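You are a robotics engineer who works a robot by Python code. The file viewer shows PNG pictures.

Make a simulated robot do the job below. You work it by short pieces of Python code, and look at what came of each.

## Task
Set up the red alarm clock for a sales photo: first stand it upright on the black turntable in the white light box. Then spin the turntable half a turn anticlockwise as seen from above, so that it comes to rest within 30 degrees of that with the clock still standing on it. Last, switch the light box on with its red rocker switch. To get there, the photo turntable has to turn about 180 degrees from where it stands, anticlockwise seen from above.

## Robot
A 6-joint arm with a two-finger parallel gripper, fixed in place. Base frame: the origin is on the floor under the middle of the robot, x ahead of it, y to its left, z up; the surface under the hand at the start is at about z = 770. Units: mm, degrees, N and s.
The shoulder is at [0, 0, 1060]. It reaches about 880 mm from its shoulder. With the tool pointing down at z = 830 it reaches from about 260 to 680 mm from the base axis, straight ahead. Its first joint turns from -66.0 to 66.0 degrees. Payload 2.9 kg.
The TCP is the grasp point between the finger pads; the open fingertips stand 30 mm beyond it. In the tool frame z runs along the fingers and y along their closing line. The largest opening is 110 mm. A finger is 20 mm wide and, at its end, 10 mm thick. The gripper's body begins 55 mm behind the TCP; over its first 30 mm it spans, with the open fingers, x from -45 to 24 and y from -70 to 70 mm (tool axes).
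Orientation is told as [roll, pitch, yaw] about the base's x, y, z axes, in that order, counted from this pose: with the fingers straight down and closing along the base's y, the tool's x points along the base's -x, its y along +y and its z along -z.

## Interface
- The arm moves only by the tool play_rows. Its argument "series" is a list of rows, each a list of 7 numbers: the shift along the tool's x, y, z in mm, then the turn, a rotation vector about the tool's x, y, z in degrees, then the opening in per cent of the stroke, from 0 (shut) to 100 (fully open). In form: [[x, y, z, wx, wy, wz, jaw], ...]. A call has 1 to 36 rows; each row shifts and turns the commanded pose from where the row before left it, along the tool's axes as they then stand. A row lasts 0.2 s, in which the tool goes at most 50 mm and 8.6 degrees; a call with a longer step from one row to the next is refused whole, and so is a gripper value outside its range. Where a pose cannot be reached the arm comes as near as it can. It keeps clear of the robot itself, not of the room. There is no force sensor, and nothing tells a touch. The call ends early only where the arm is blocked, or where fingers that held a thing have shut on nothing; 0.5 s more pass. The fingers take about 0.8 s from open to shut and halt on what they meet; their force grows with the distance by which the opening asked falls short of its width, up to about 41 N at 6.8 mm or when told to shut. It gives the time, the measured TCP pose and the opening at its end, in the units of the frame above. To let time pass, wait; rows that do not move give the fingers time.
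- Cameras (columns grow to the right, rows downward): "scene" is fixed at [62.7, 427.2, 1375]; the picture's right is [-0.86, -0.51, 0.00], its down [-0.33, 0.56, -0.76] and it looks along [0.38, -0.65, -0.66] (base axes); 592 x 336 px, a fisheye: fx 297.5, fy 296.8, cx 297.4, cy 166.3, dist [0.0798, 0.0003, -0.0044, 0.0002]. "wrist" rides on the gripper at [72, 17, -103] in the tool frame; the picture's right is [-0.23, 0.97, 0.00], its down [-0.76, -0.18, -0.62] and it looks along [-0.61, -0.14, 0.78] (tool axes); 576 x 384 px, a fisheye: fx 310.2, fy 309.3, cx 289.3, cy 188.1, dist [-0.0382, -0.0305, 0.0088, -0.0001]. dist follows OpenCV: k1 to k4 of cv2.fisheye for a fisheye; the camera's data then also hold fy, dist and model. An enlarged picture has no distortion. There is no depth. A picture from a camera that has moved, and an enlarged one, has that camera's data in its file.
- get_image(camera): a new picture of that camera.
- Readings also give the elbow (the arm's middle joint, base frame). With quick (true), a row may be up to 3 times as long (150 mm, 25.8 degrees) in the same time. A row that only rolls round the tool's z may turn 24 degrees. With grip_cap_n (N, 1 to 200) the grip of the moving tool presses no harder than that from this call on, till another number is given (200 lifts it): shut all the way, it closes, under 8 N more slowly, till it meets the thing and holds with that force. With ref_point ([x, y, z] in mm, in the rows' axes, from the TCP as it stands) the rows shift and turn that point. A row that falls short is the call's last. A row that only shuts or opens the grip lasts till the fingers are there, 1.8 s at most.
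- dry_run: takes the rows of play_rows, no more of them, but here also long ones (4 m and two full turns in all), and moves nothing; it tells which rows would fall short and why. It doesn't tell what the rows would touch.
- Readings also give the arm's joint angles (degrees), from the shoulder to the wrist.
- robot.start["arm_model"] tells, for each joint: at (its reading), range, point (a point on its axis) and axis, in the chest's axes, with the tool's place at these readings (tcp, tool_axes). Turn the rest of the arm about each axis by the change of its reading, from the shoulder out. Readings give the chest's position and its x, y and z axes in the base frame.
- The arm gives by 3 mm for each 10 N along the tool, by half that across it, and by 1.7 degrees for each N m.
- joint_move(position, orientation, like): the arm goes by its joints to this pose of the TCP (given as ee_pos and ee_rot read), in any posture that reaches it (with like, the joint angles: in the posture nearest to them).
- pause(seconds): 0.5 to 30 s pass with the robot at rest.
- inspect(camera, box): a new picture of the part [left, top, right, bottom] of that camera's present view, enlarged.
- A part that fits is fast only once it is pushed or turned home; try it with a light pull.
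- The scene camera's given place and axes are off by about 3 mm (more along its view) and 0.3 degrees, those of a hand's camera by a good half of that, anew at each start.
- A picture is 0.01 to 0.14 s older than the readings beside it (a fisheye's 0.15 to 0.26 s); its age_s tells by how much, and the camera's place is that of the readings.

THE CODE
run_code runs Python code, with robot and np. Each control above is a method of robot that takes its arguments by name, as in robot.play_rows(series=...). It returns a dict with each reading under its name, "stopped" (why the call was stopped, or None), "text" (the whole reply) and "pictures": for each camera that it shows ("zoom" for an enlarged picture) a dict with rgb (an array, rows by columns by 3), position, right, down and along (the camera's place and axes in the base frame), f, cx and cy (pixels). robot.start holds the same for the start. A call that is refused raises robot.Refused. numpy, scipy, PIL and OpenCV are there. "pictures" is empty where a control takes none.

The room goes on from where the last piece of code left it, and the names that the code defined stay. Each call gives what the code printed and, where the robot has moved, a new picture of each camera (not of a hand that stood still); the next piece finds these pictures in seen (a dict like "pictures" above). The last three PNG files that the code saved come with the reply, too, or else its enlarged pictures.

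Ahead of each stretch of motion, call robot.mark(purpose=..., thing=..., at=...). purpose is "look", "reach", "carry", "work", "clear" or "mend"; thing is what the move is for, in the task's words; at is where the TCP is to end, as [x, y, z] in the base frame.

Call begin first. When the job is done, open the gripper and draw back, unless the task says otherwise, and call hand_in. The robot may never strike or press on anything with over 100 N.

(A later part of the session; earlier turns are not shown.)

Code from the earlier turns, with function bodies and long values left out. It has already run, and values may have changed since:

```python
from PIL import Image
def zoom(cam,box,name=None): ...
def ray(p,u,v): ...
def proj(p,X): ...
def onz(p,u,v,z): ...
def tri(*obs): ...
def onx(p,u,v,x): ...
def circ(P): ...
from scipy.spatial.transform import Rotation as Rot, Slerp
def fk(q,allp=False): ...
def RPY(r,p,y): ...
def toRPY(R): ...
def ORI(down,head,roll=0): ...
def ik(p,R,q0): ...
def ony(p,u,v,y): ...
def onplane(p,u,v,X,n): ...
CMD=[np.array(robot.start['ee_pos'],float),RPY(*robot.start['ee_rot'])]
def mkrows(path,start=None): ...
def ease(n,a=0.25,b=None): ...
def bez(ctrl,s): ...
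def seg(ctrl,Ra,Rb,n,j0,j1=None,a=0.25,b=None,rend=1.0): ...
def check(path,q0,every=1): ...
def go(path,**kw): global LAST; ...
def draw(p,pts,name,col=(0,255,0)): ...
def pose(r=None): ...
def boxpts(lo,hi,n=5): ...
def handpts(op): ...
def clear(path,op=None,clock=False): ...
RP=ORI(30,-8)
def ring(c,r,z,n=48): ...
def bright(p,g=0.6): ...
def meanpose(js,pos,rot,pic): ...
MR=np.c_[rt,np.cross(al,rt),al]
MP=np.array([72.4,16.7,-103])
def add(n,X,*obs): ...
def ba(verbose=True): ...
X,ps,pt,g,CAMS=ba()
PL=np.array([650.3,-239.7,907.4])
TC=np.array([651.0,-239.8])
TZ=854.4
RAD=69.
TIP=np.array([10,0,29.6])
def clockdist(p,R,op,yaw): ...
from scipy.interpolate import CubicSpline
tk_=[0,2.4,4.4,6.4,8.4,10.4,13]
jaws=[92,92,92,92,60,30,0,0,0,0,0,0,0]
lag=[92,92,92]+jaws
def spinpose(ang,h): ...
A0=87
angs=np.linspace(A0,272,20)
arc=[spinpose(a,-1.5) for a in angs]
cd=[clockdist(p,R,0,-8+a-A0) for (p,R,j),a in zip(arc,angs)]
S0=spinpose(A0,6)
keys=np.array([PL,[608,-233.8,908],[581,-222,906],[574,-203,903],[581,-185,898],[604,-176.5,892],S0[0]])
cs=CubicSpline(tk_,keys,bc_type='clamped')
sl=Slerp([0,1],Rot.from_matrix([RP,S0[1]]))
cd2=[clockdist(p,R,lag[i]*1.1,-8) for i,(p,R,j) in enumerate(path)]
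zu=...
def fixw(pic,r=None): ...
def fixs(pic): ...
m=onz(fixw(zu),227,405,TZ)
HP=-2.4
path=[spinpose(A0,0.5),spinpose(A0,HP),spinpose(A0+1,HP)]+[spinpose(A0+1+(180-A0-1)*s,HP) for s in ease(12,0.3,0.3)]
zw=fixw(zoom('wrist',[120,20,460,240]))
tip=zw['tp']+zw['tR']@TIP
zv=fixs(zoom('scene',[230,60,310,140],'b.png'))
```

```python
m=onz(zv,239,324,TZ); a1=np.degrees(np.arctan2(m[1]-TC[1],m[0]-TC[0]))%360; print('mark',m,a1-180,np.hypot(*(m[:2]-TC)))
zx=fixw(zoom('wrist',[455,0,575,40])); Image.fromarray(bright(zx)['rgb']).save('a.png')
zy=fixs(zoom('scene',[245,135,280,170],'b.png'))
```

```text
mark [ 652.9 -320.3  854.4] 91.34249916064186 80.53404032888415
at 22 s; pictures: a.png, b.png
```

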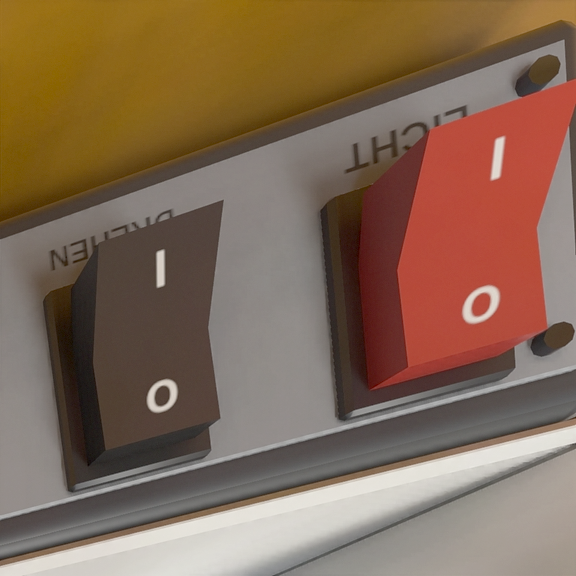

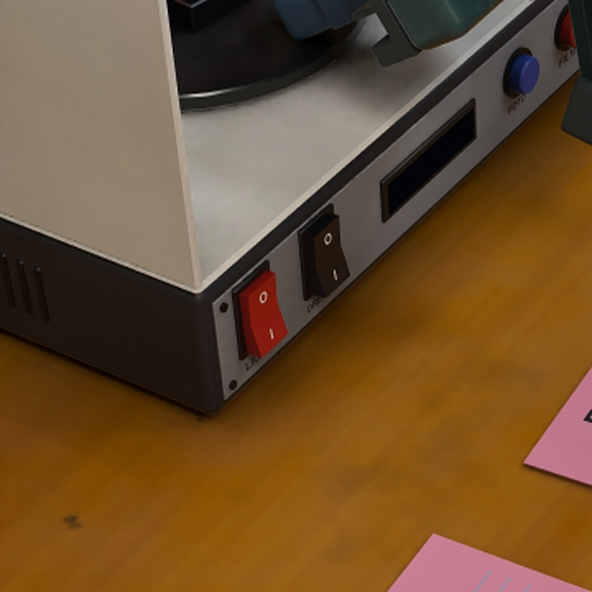

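```python
print('I',tri((zx,498,158),(zy,271.5,334)),'O',tri((zx,481,304),(zy,263.5,297)))
print('low right corner',tri((zx,430,128),(zy,287.5,332)),'top right',tri((zx,409,366),(zy,275,272)))
AE=270.3
path=[spinpose(180+(AE-180)*s,HP) for s in ease(12,0.3,0.4)]
robot.mark(purpose='work',thing='black turntable',at=path[-1][0].tolist())
r=go(path)
zw=fixw(zoom('wrist',[240,20,540,240])); tip=zw['tp']+zw['tR']@TIP; print('tip',tip,'r',np.hypot(*(tip[:2]-TC)))
def footpts(turn):
    Rz=Rot.from_euler('z',-8.5+turn,degrees=True).as_matrix()
    return np.array([[a,b,c] for a in(-19.5,19.5) for b in(-29.5,29.5) for c in(0,12)])@Rz.T+np.r_[TC,TZ]
draw(bright(zw),np.vstack([footpts(180),[tip]]),'a.png')
zv=fixs(zoom('scene',[230,60,310,140],'b.png'))
```

```text
I (array([ 511.1, -109.1,  806. ]), array([0.2, 0.2])) O (array([ 513.4, -109.2,  824.1]), array([0.2, 0.2]))
low right corner (array([ 510.3, -118.7,  800.3]), array([0.6, 0.6])) top right (array([ 513.9, -118.6,  830.1]), array([0.3, 0.3]))
time: 24.9
ee_pos: [632.6, -309.7, 878.6]
ee_rot: [-0.4, -55.2, -3.7]
opening: 0.0
joint angles: [35.1, 61.2, 0.0, 79.3, -25.4, -10.5, -24.0]
elbow: [277.5, -192.0, 1213.6]
joints allow a turn about the tool's z of: [190.0, -140.0]
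chest position: [0.2, 0.3, 1061.0]
chest axes: [[1.0, 0.0, 0.0001], [0.0, 1.0, 0.0], [-0.0001, 0.0, 1.0]]
cmd [ 632.9 -307.5  877.2] [ -0. -55.  -4.]
tip [ 651.2 -310.9  853.8] r 71.0971437540279
at 25 s; pictures: scene, wrist, a.png, b.png
```

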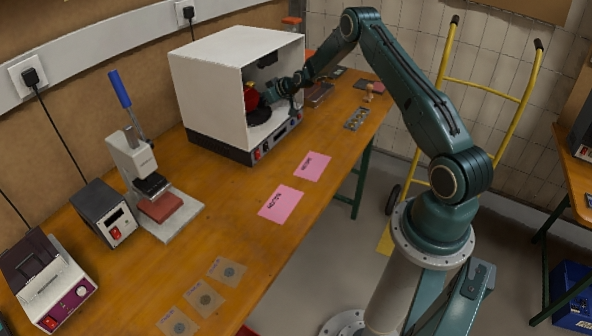

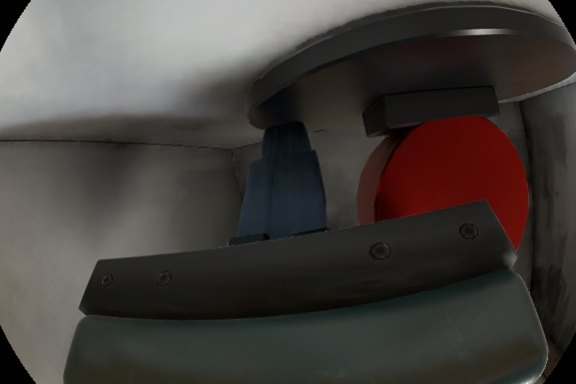

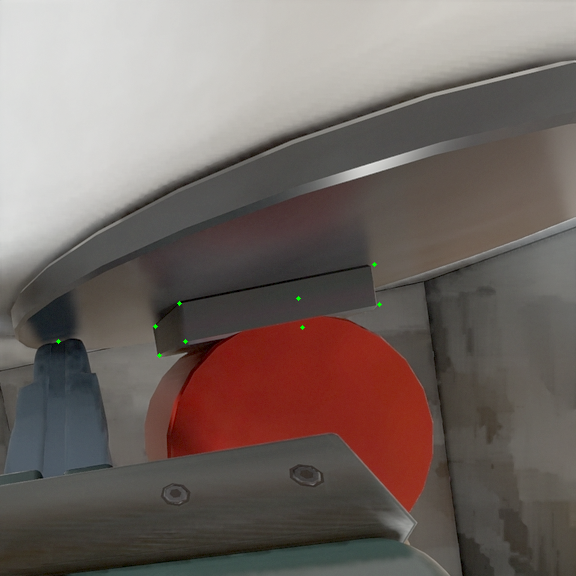

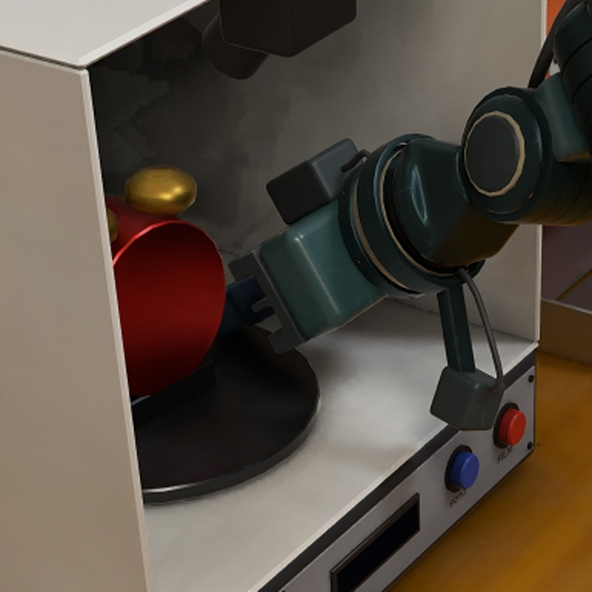

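```python
c1=onz(zw,181,303,TZ); c2=onz(zw,371,266,TZ); print('foot edge heading',np.degrees(np.arctan2(*(c2-c1)[[1,0]]))-90)
RS=ORI(35,0); UT=np.array([-10,0,29.6]); SW=np.array([511,-109.1,805.])
def swpose(dx): return (SW+[dx,0,0]-RS@UT,RS,0)
p0,Ra=CMD[0].copy(),CMD[1]
keys=np.array([p0,p0+[0,0,7],p0+[-22,0,16],[540,-298,898],[470,-255,893],[448,-180,862],[452,-122,824],swpose(-14)[0]]); tt=[0,2,4,7,10,13,15.6,19]
cs=CubicSpline(tt,keys,bc_type='clamped'); sl=Slerp([0,1],Rot.from_matrix([Ra,RS]))
path=[(cs(i),sl(np.clip((i-8)/10,0,1)).as_matrix(),0) for i in range(1,20)]
path[0]=(p0+[0,0,3],Ra,0)
check(path,LAST['joint angles']); clear(path[2:]); print([clockdist(p,R,0,172) for p,R,j in path])
```

```text
foot edge heading -9.827096501825011
0 [ 632.9 -307.5  880.2] [ -0. -55.  -4.] [ 34.9  60.9   0.   79.3 -25.3 -10.  -23.7] 0.0
1 [ 632.9 -307.5  884.2] [  0. -55.  -4.] [ 34.9  60.5   0.   79.5 -25.3  -9.7 -23.5] 0.0
2 [ 625.3 -307.6  889.1] [  0. -55.  -4.] [ 35.5  59.2   0.   81.5 -25.7 -10.2 -24.2] 0.0
3 [ 610.9 -307.5  893.2] [  0. -55.  -4.] [ 36.4  57.4   0.   85.  -26.6 -11.4 -25.7] 0.0
4 [ 590.7 -306.6  895.8] [  0. -55.  -4.] [ 37.8  55.3   0.   89.7 -27.9 -13.2 -27.9] 0.0
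5 [ 566.4 -303.9  897.3] [  0. -55.  -4.] [ 39.5  53.2   0.   95.1 -29.5 -15.5 -30.8] 0.0
6 [ 540. -298.  898.] [  0. -55.  -4.] [ 41.1  51.    0.  101.1 -31.3 -18.  -34.1] 0.0
7 [ 513.5 -288.   898.1] [  0. -55.  -4.] [ 42.6  48.9   0.  107.4 -33.2 -20.9 -37.7] 0.0
8 [ 489.3 -273.7  896.8] [  0.  -55.   -3.6] [ 43.8  47.4   0.  113.4 -35.3 -23.7 -41.7] 0.0
9 [ 470. -255.  893.] [ -0.  -55.   -3.2] [ 44.1  46.5   0.  118.9 -37.  -27.  -45.3] 0.0
10 [ 457.5 -232.2  885.9] [  0.  -55.   -2.8] [ 43.3  46.5   0.  123.5 -38.3 -31.  -48.2] 0.0
11 [ 450.8 -206.7  875.5] [ -0.  -55.   -2.4] [ 41.2  47.6   0.  127.2 -39.2 -35.7 -50.2] 0.0
12 [ 448. -180.  862.] [  0. -55.  -2.] [ 38.3  49.6   0.  129.9 -39.9 -40.9 -51.5] 0.0
13 [ 447.7 -154.   846.2] [  0.  -55.   -1.6] [ 34.9  52.4   0.  131.5 -40.5 -46.2 -52.3] 0.0
14 [ 449.7 -131.9  831.1] [  0.  -55.   -1.2] [ 31.5  55.1   0.  131.9 -40.6 -50.6 -52. ] 0.0
15 [ 454.  -117.2  820.5] [  0.  -55.   -0.8] [ 28.8  57.    0.  131.4 -39.8 -53.1 -50.6] 0.0
16 [ 459.8 -110.5  815.3] [ -0.  -55.   -0.4] [ 27.2  57.7   0.  130.4 -38.5 -53.6 -48.8] 0.0
17 [ 464.8 -108.9  813.8] [ -0. -55.   0.] [ 26.6  57.9   0.  129.4 -37.6 -53.1 -47.7] 0.0
18 [ 467.  -109.1  813.8] [ -0. -55.   0.] [ 26.4  57.8   0.  129.  -37.  -52.9 -46.9] 0.0
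max step 30.442481343349296 0.4015000000000009
every row is in reach
{'left': (25.0, 16), 'right': (16.7, 0), 'roof': (70.2, 0), 'base': (16.7, 0), 'panel': (10.7, 16), 'cam': (42.1, 0), 'lens': (31.8, 0), 'table': (14.4, 16), 'press': (186.4, 16)}
[12.7, 12.7, 13.9, 16.2, 23.3, 34.3, 56.2, 81.1, 105.8, 126.2, 141.3, 151.5, 157.9, 163.9, 171.4, 176.1, 175.7, 172.9, 171.0]
at 25 s; pictures: scene, wrist
```

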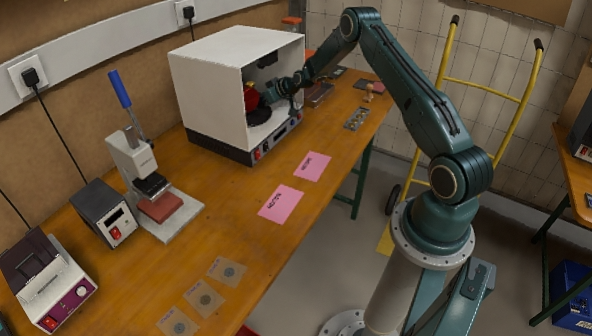

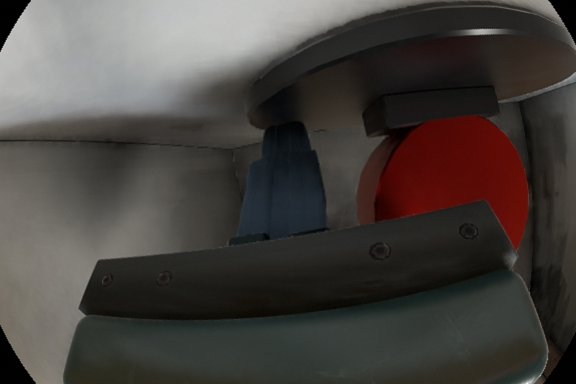

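```python
robot.mark(purpose='reach',thing='red rocker switch',at=swpose(0)[0].tolist())
r=go(path)
zw=fixw(zoom('wrist',[200,60,380,240])); tip=zw['tp']+zw['tR']@UT; print('tip',tip)
draw(zw,[[511.1,-109.1,806],[513.4,-109.2,824.1],[510.3,-118.7,800.3],[513.9,-118.6,830.1],[510.3,-99.6,800.3],[513.9,-99.6,830.1],tip],'a.png')
zv=fixs(zoom('scene',[225,75,325,175],'b.png'))
```

```text
time: 29.0
ee_pos: [467.4, -110.6, 813.7]
ee_rot: [-0.4, -55.1, 0.0]
opening: 0.0
joint angles: [26.5, 58.0, 0.0, 129.0, -37.3, -53.1, -47.3]
elbow: [293.2, -145.1, 1231.0]
joints allow a turn about the tool's z of: [220.0, -120.0]
chest position: [0.3, 0.3, 1061.0]
chest axes: [[1.0, 0.0, 0.0], [0.0, 1.0, 0.0], [0.0, 0.0, 1.0]]
cmd [ 467.  -109.1  813.8] [ -0. -55.   0.]
tip [ 496.8 -110.1  804.7]
at 29 s; pictures: scene, wrist, a.png, b.png
```

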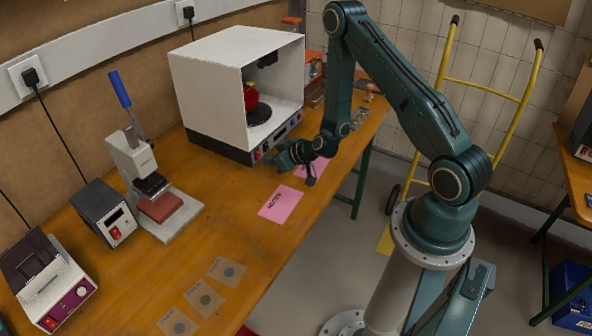

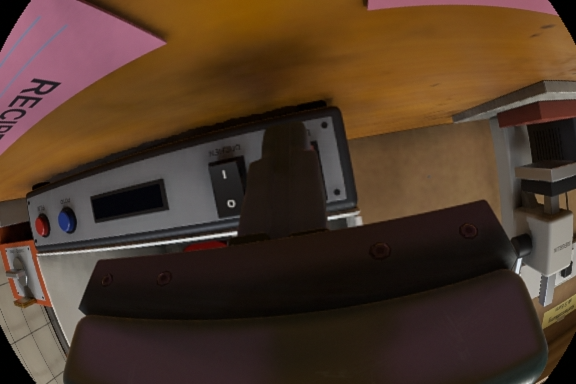

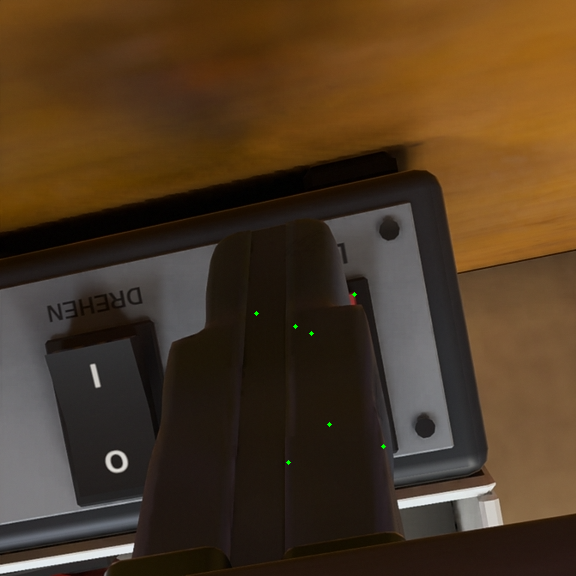

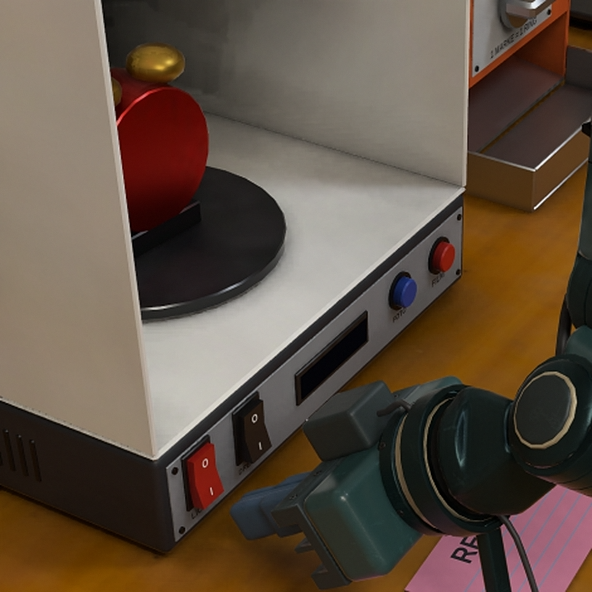

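```python
c1=onz(zv,201,218,TZ); c2=onz(zv,134,255,TZ); hd=np.degrees(np.arctan2(*(c2-c1)[[1,0]]))-90; print(c1,c2,'foot heading',hd, footpts(179)[[4,6]])
if abs(hd+8.5)<12:
    robot.mark(purpose='work',thing='red rocker switch',at=swpose(4.2)[0].tolist())
    r=go([swpose(d) for d in (-10,-4.5,-0.5,2.2,4.2)])
    a,b=fk(r['joint angles']); print('tip',a+b@UT)
    zv2=fixs(zoom('scene',[245,135,280,170],'a.png'))
```

```text
[ 629.6 -269.1  854.4] [ 638.2 -215.5  854.4] foot heading -9.049926344285481 [[ 636.6 -207.5  854.4]
 [ 626.9 -265.7  854.4]]
time: 30.2
ee_pos: [482.9, -109.9, 813.9]
ee_rot: [-0.2, -55.1, -0.1]
opening: 0.0
joint angles: [24.6, 57.4, 0.0, 126.3, -32.7, -51.4, -41.3]
elbow: [296.9, -132.5, 1235.9]
joints allow a turn about the tool's z of: [210.0, -130.0]
chest position: [0.2, 0.3, 1061.0]
chest axes: [[1.0, 0.0, 0.0001], [0.0, 1.0, 0.0], [-0.0001, 0.0, 1.0]]
cmd [ 485.2 -109.1  813.8] [  0. -55.   0.]
tip [ 512.3 -110.5  804.7]
at 30 s; pictures: scene, wrist, a.png
```

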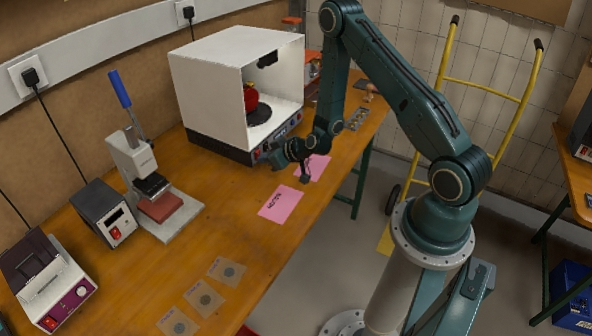

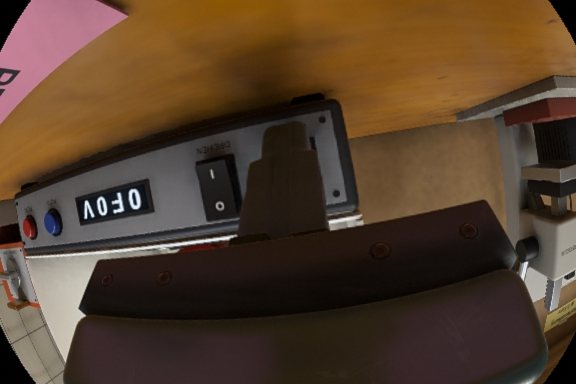

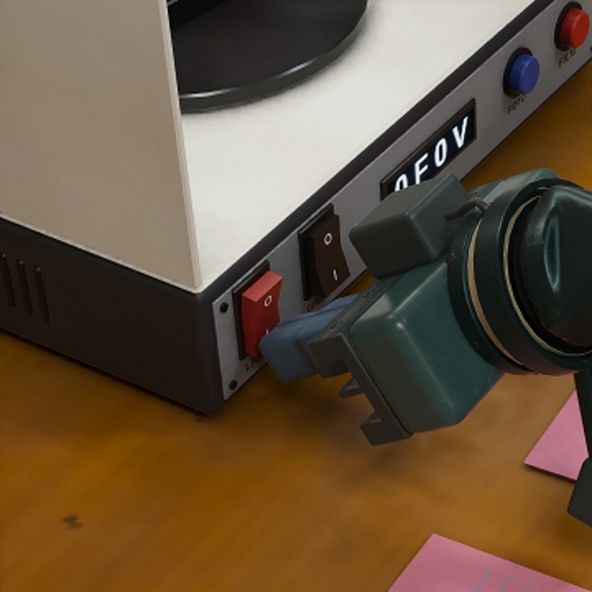

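```python
END=np.array([420,-109,900.])
path=seg([CMD[0],CMD[0]+[-50,0,2],END],RS,ORI(45,-6),8,0,a=0.3,b=0.4)
path=[(p,R,j) for (p,R,_),j in zip(path,[0,0,0,30,60,90,100,100])]
rows=mkrows(path); t=robot.dry_run(series=rows)['text']; print(t); clear(path[2:])
if 'every row' in t:
    robot.mark(purpose='clear',thing='red rocker switch',at=END.tolist())
    r=go(path)
    zv3=fixs(zoom('scene',[225,75,325,175],'a.png'))
    zw3=fixw(zoom('wrist',[40,20,400,260],'b.png'))
```

```text
every row is in reach
{'left': (41.9, 0), 'right': (228.4, 4), 'roof': (158.0, 5), 'base': (39.1, 0), 'panel': (29.1, 0), 'cam': (164.8, 5), 'lens': (182.5, 5), 'table': (31.9, 0), 'press': (181.1, 4)}
time: 32.2
ee_pos: [419.9, -110.6, 901.1]
ee_rot: [-0.3, -45.0, -5.8]
opening: 110.2
joint angles: [21.6, 33.8, 0.0, 139.7, -13.5, -36.6, -19.5]
elbow: [212.1, -80.3, 1348.6]
joints allow a turn about the tool's z of: [190.0, -150.0]
chest position: [0.3, 0.3, 1061.0]
chest axes: [[1.0, 0.0, 0.0], [0.0, 1.0, 0.0], [0.0, 0.0, 1.0]]
cmd [ 420. -109.  900.] [ -0. -45.  -6.]
at 32 s; pictures: scene, wrist, a.png, b.png
```

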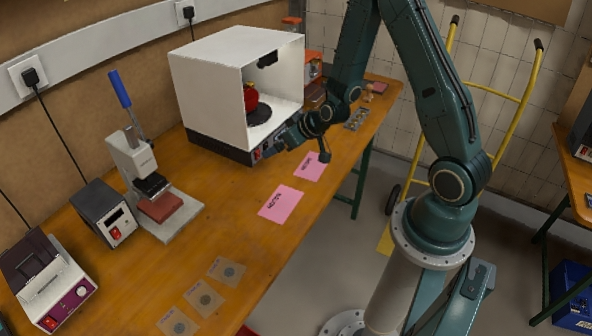

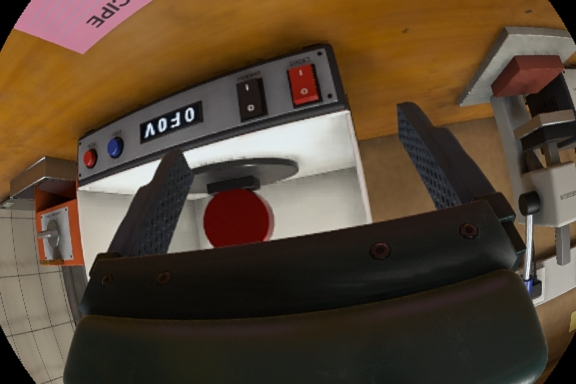

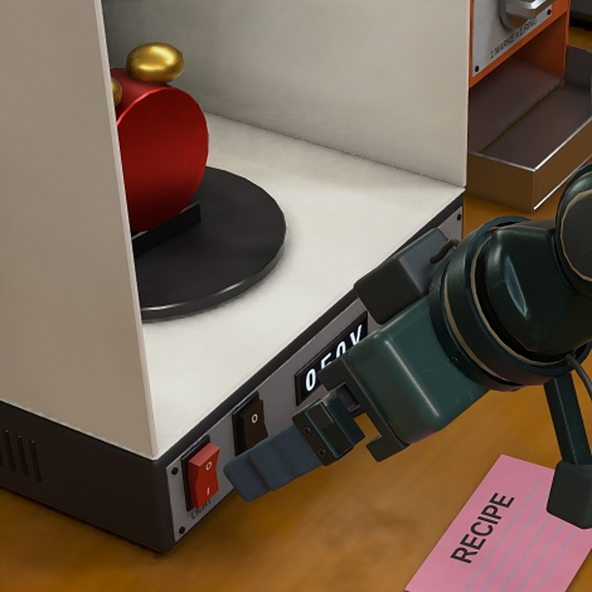

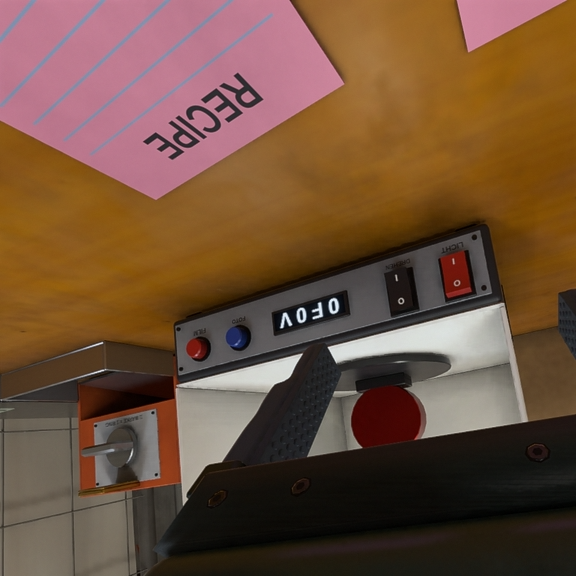

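Request:
hand_in()

```text
Handed in.
```

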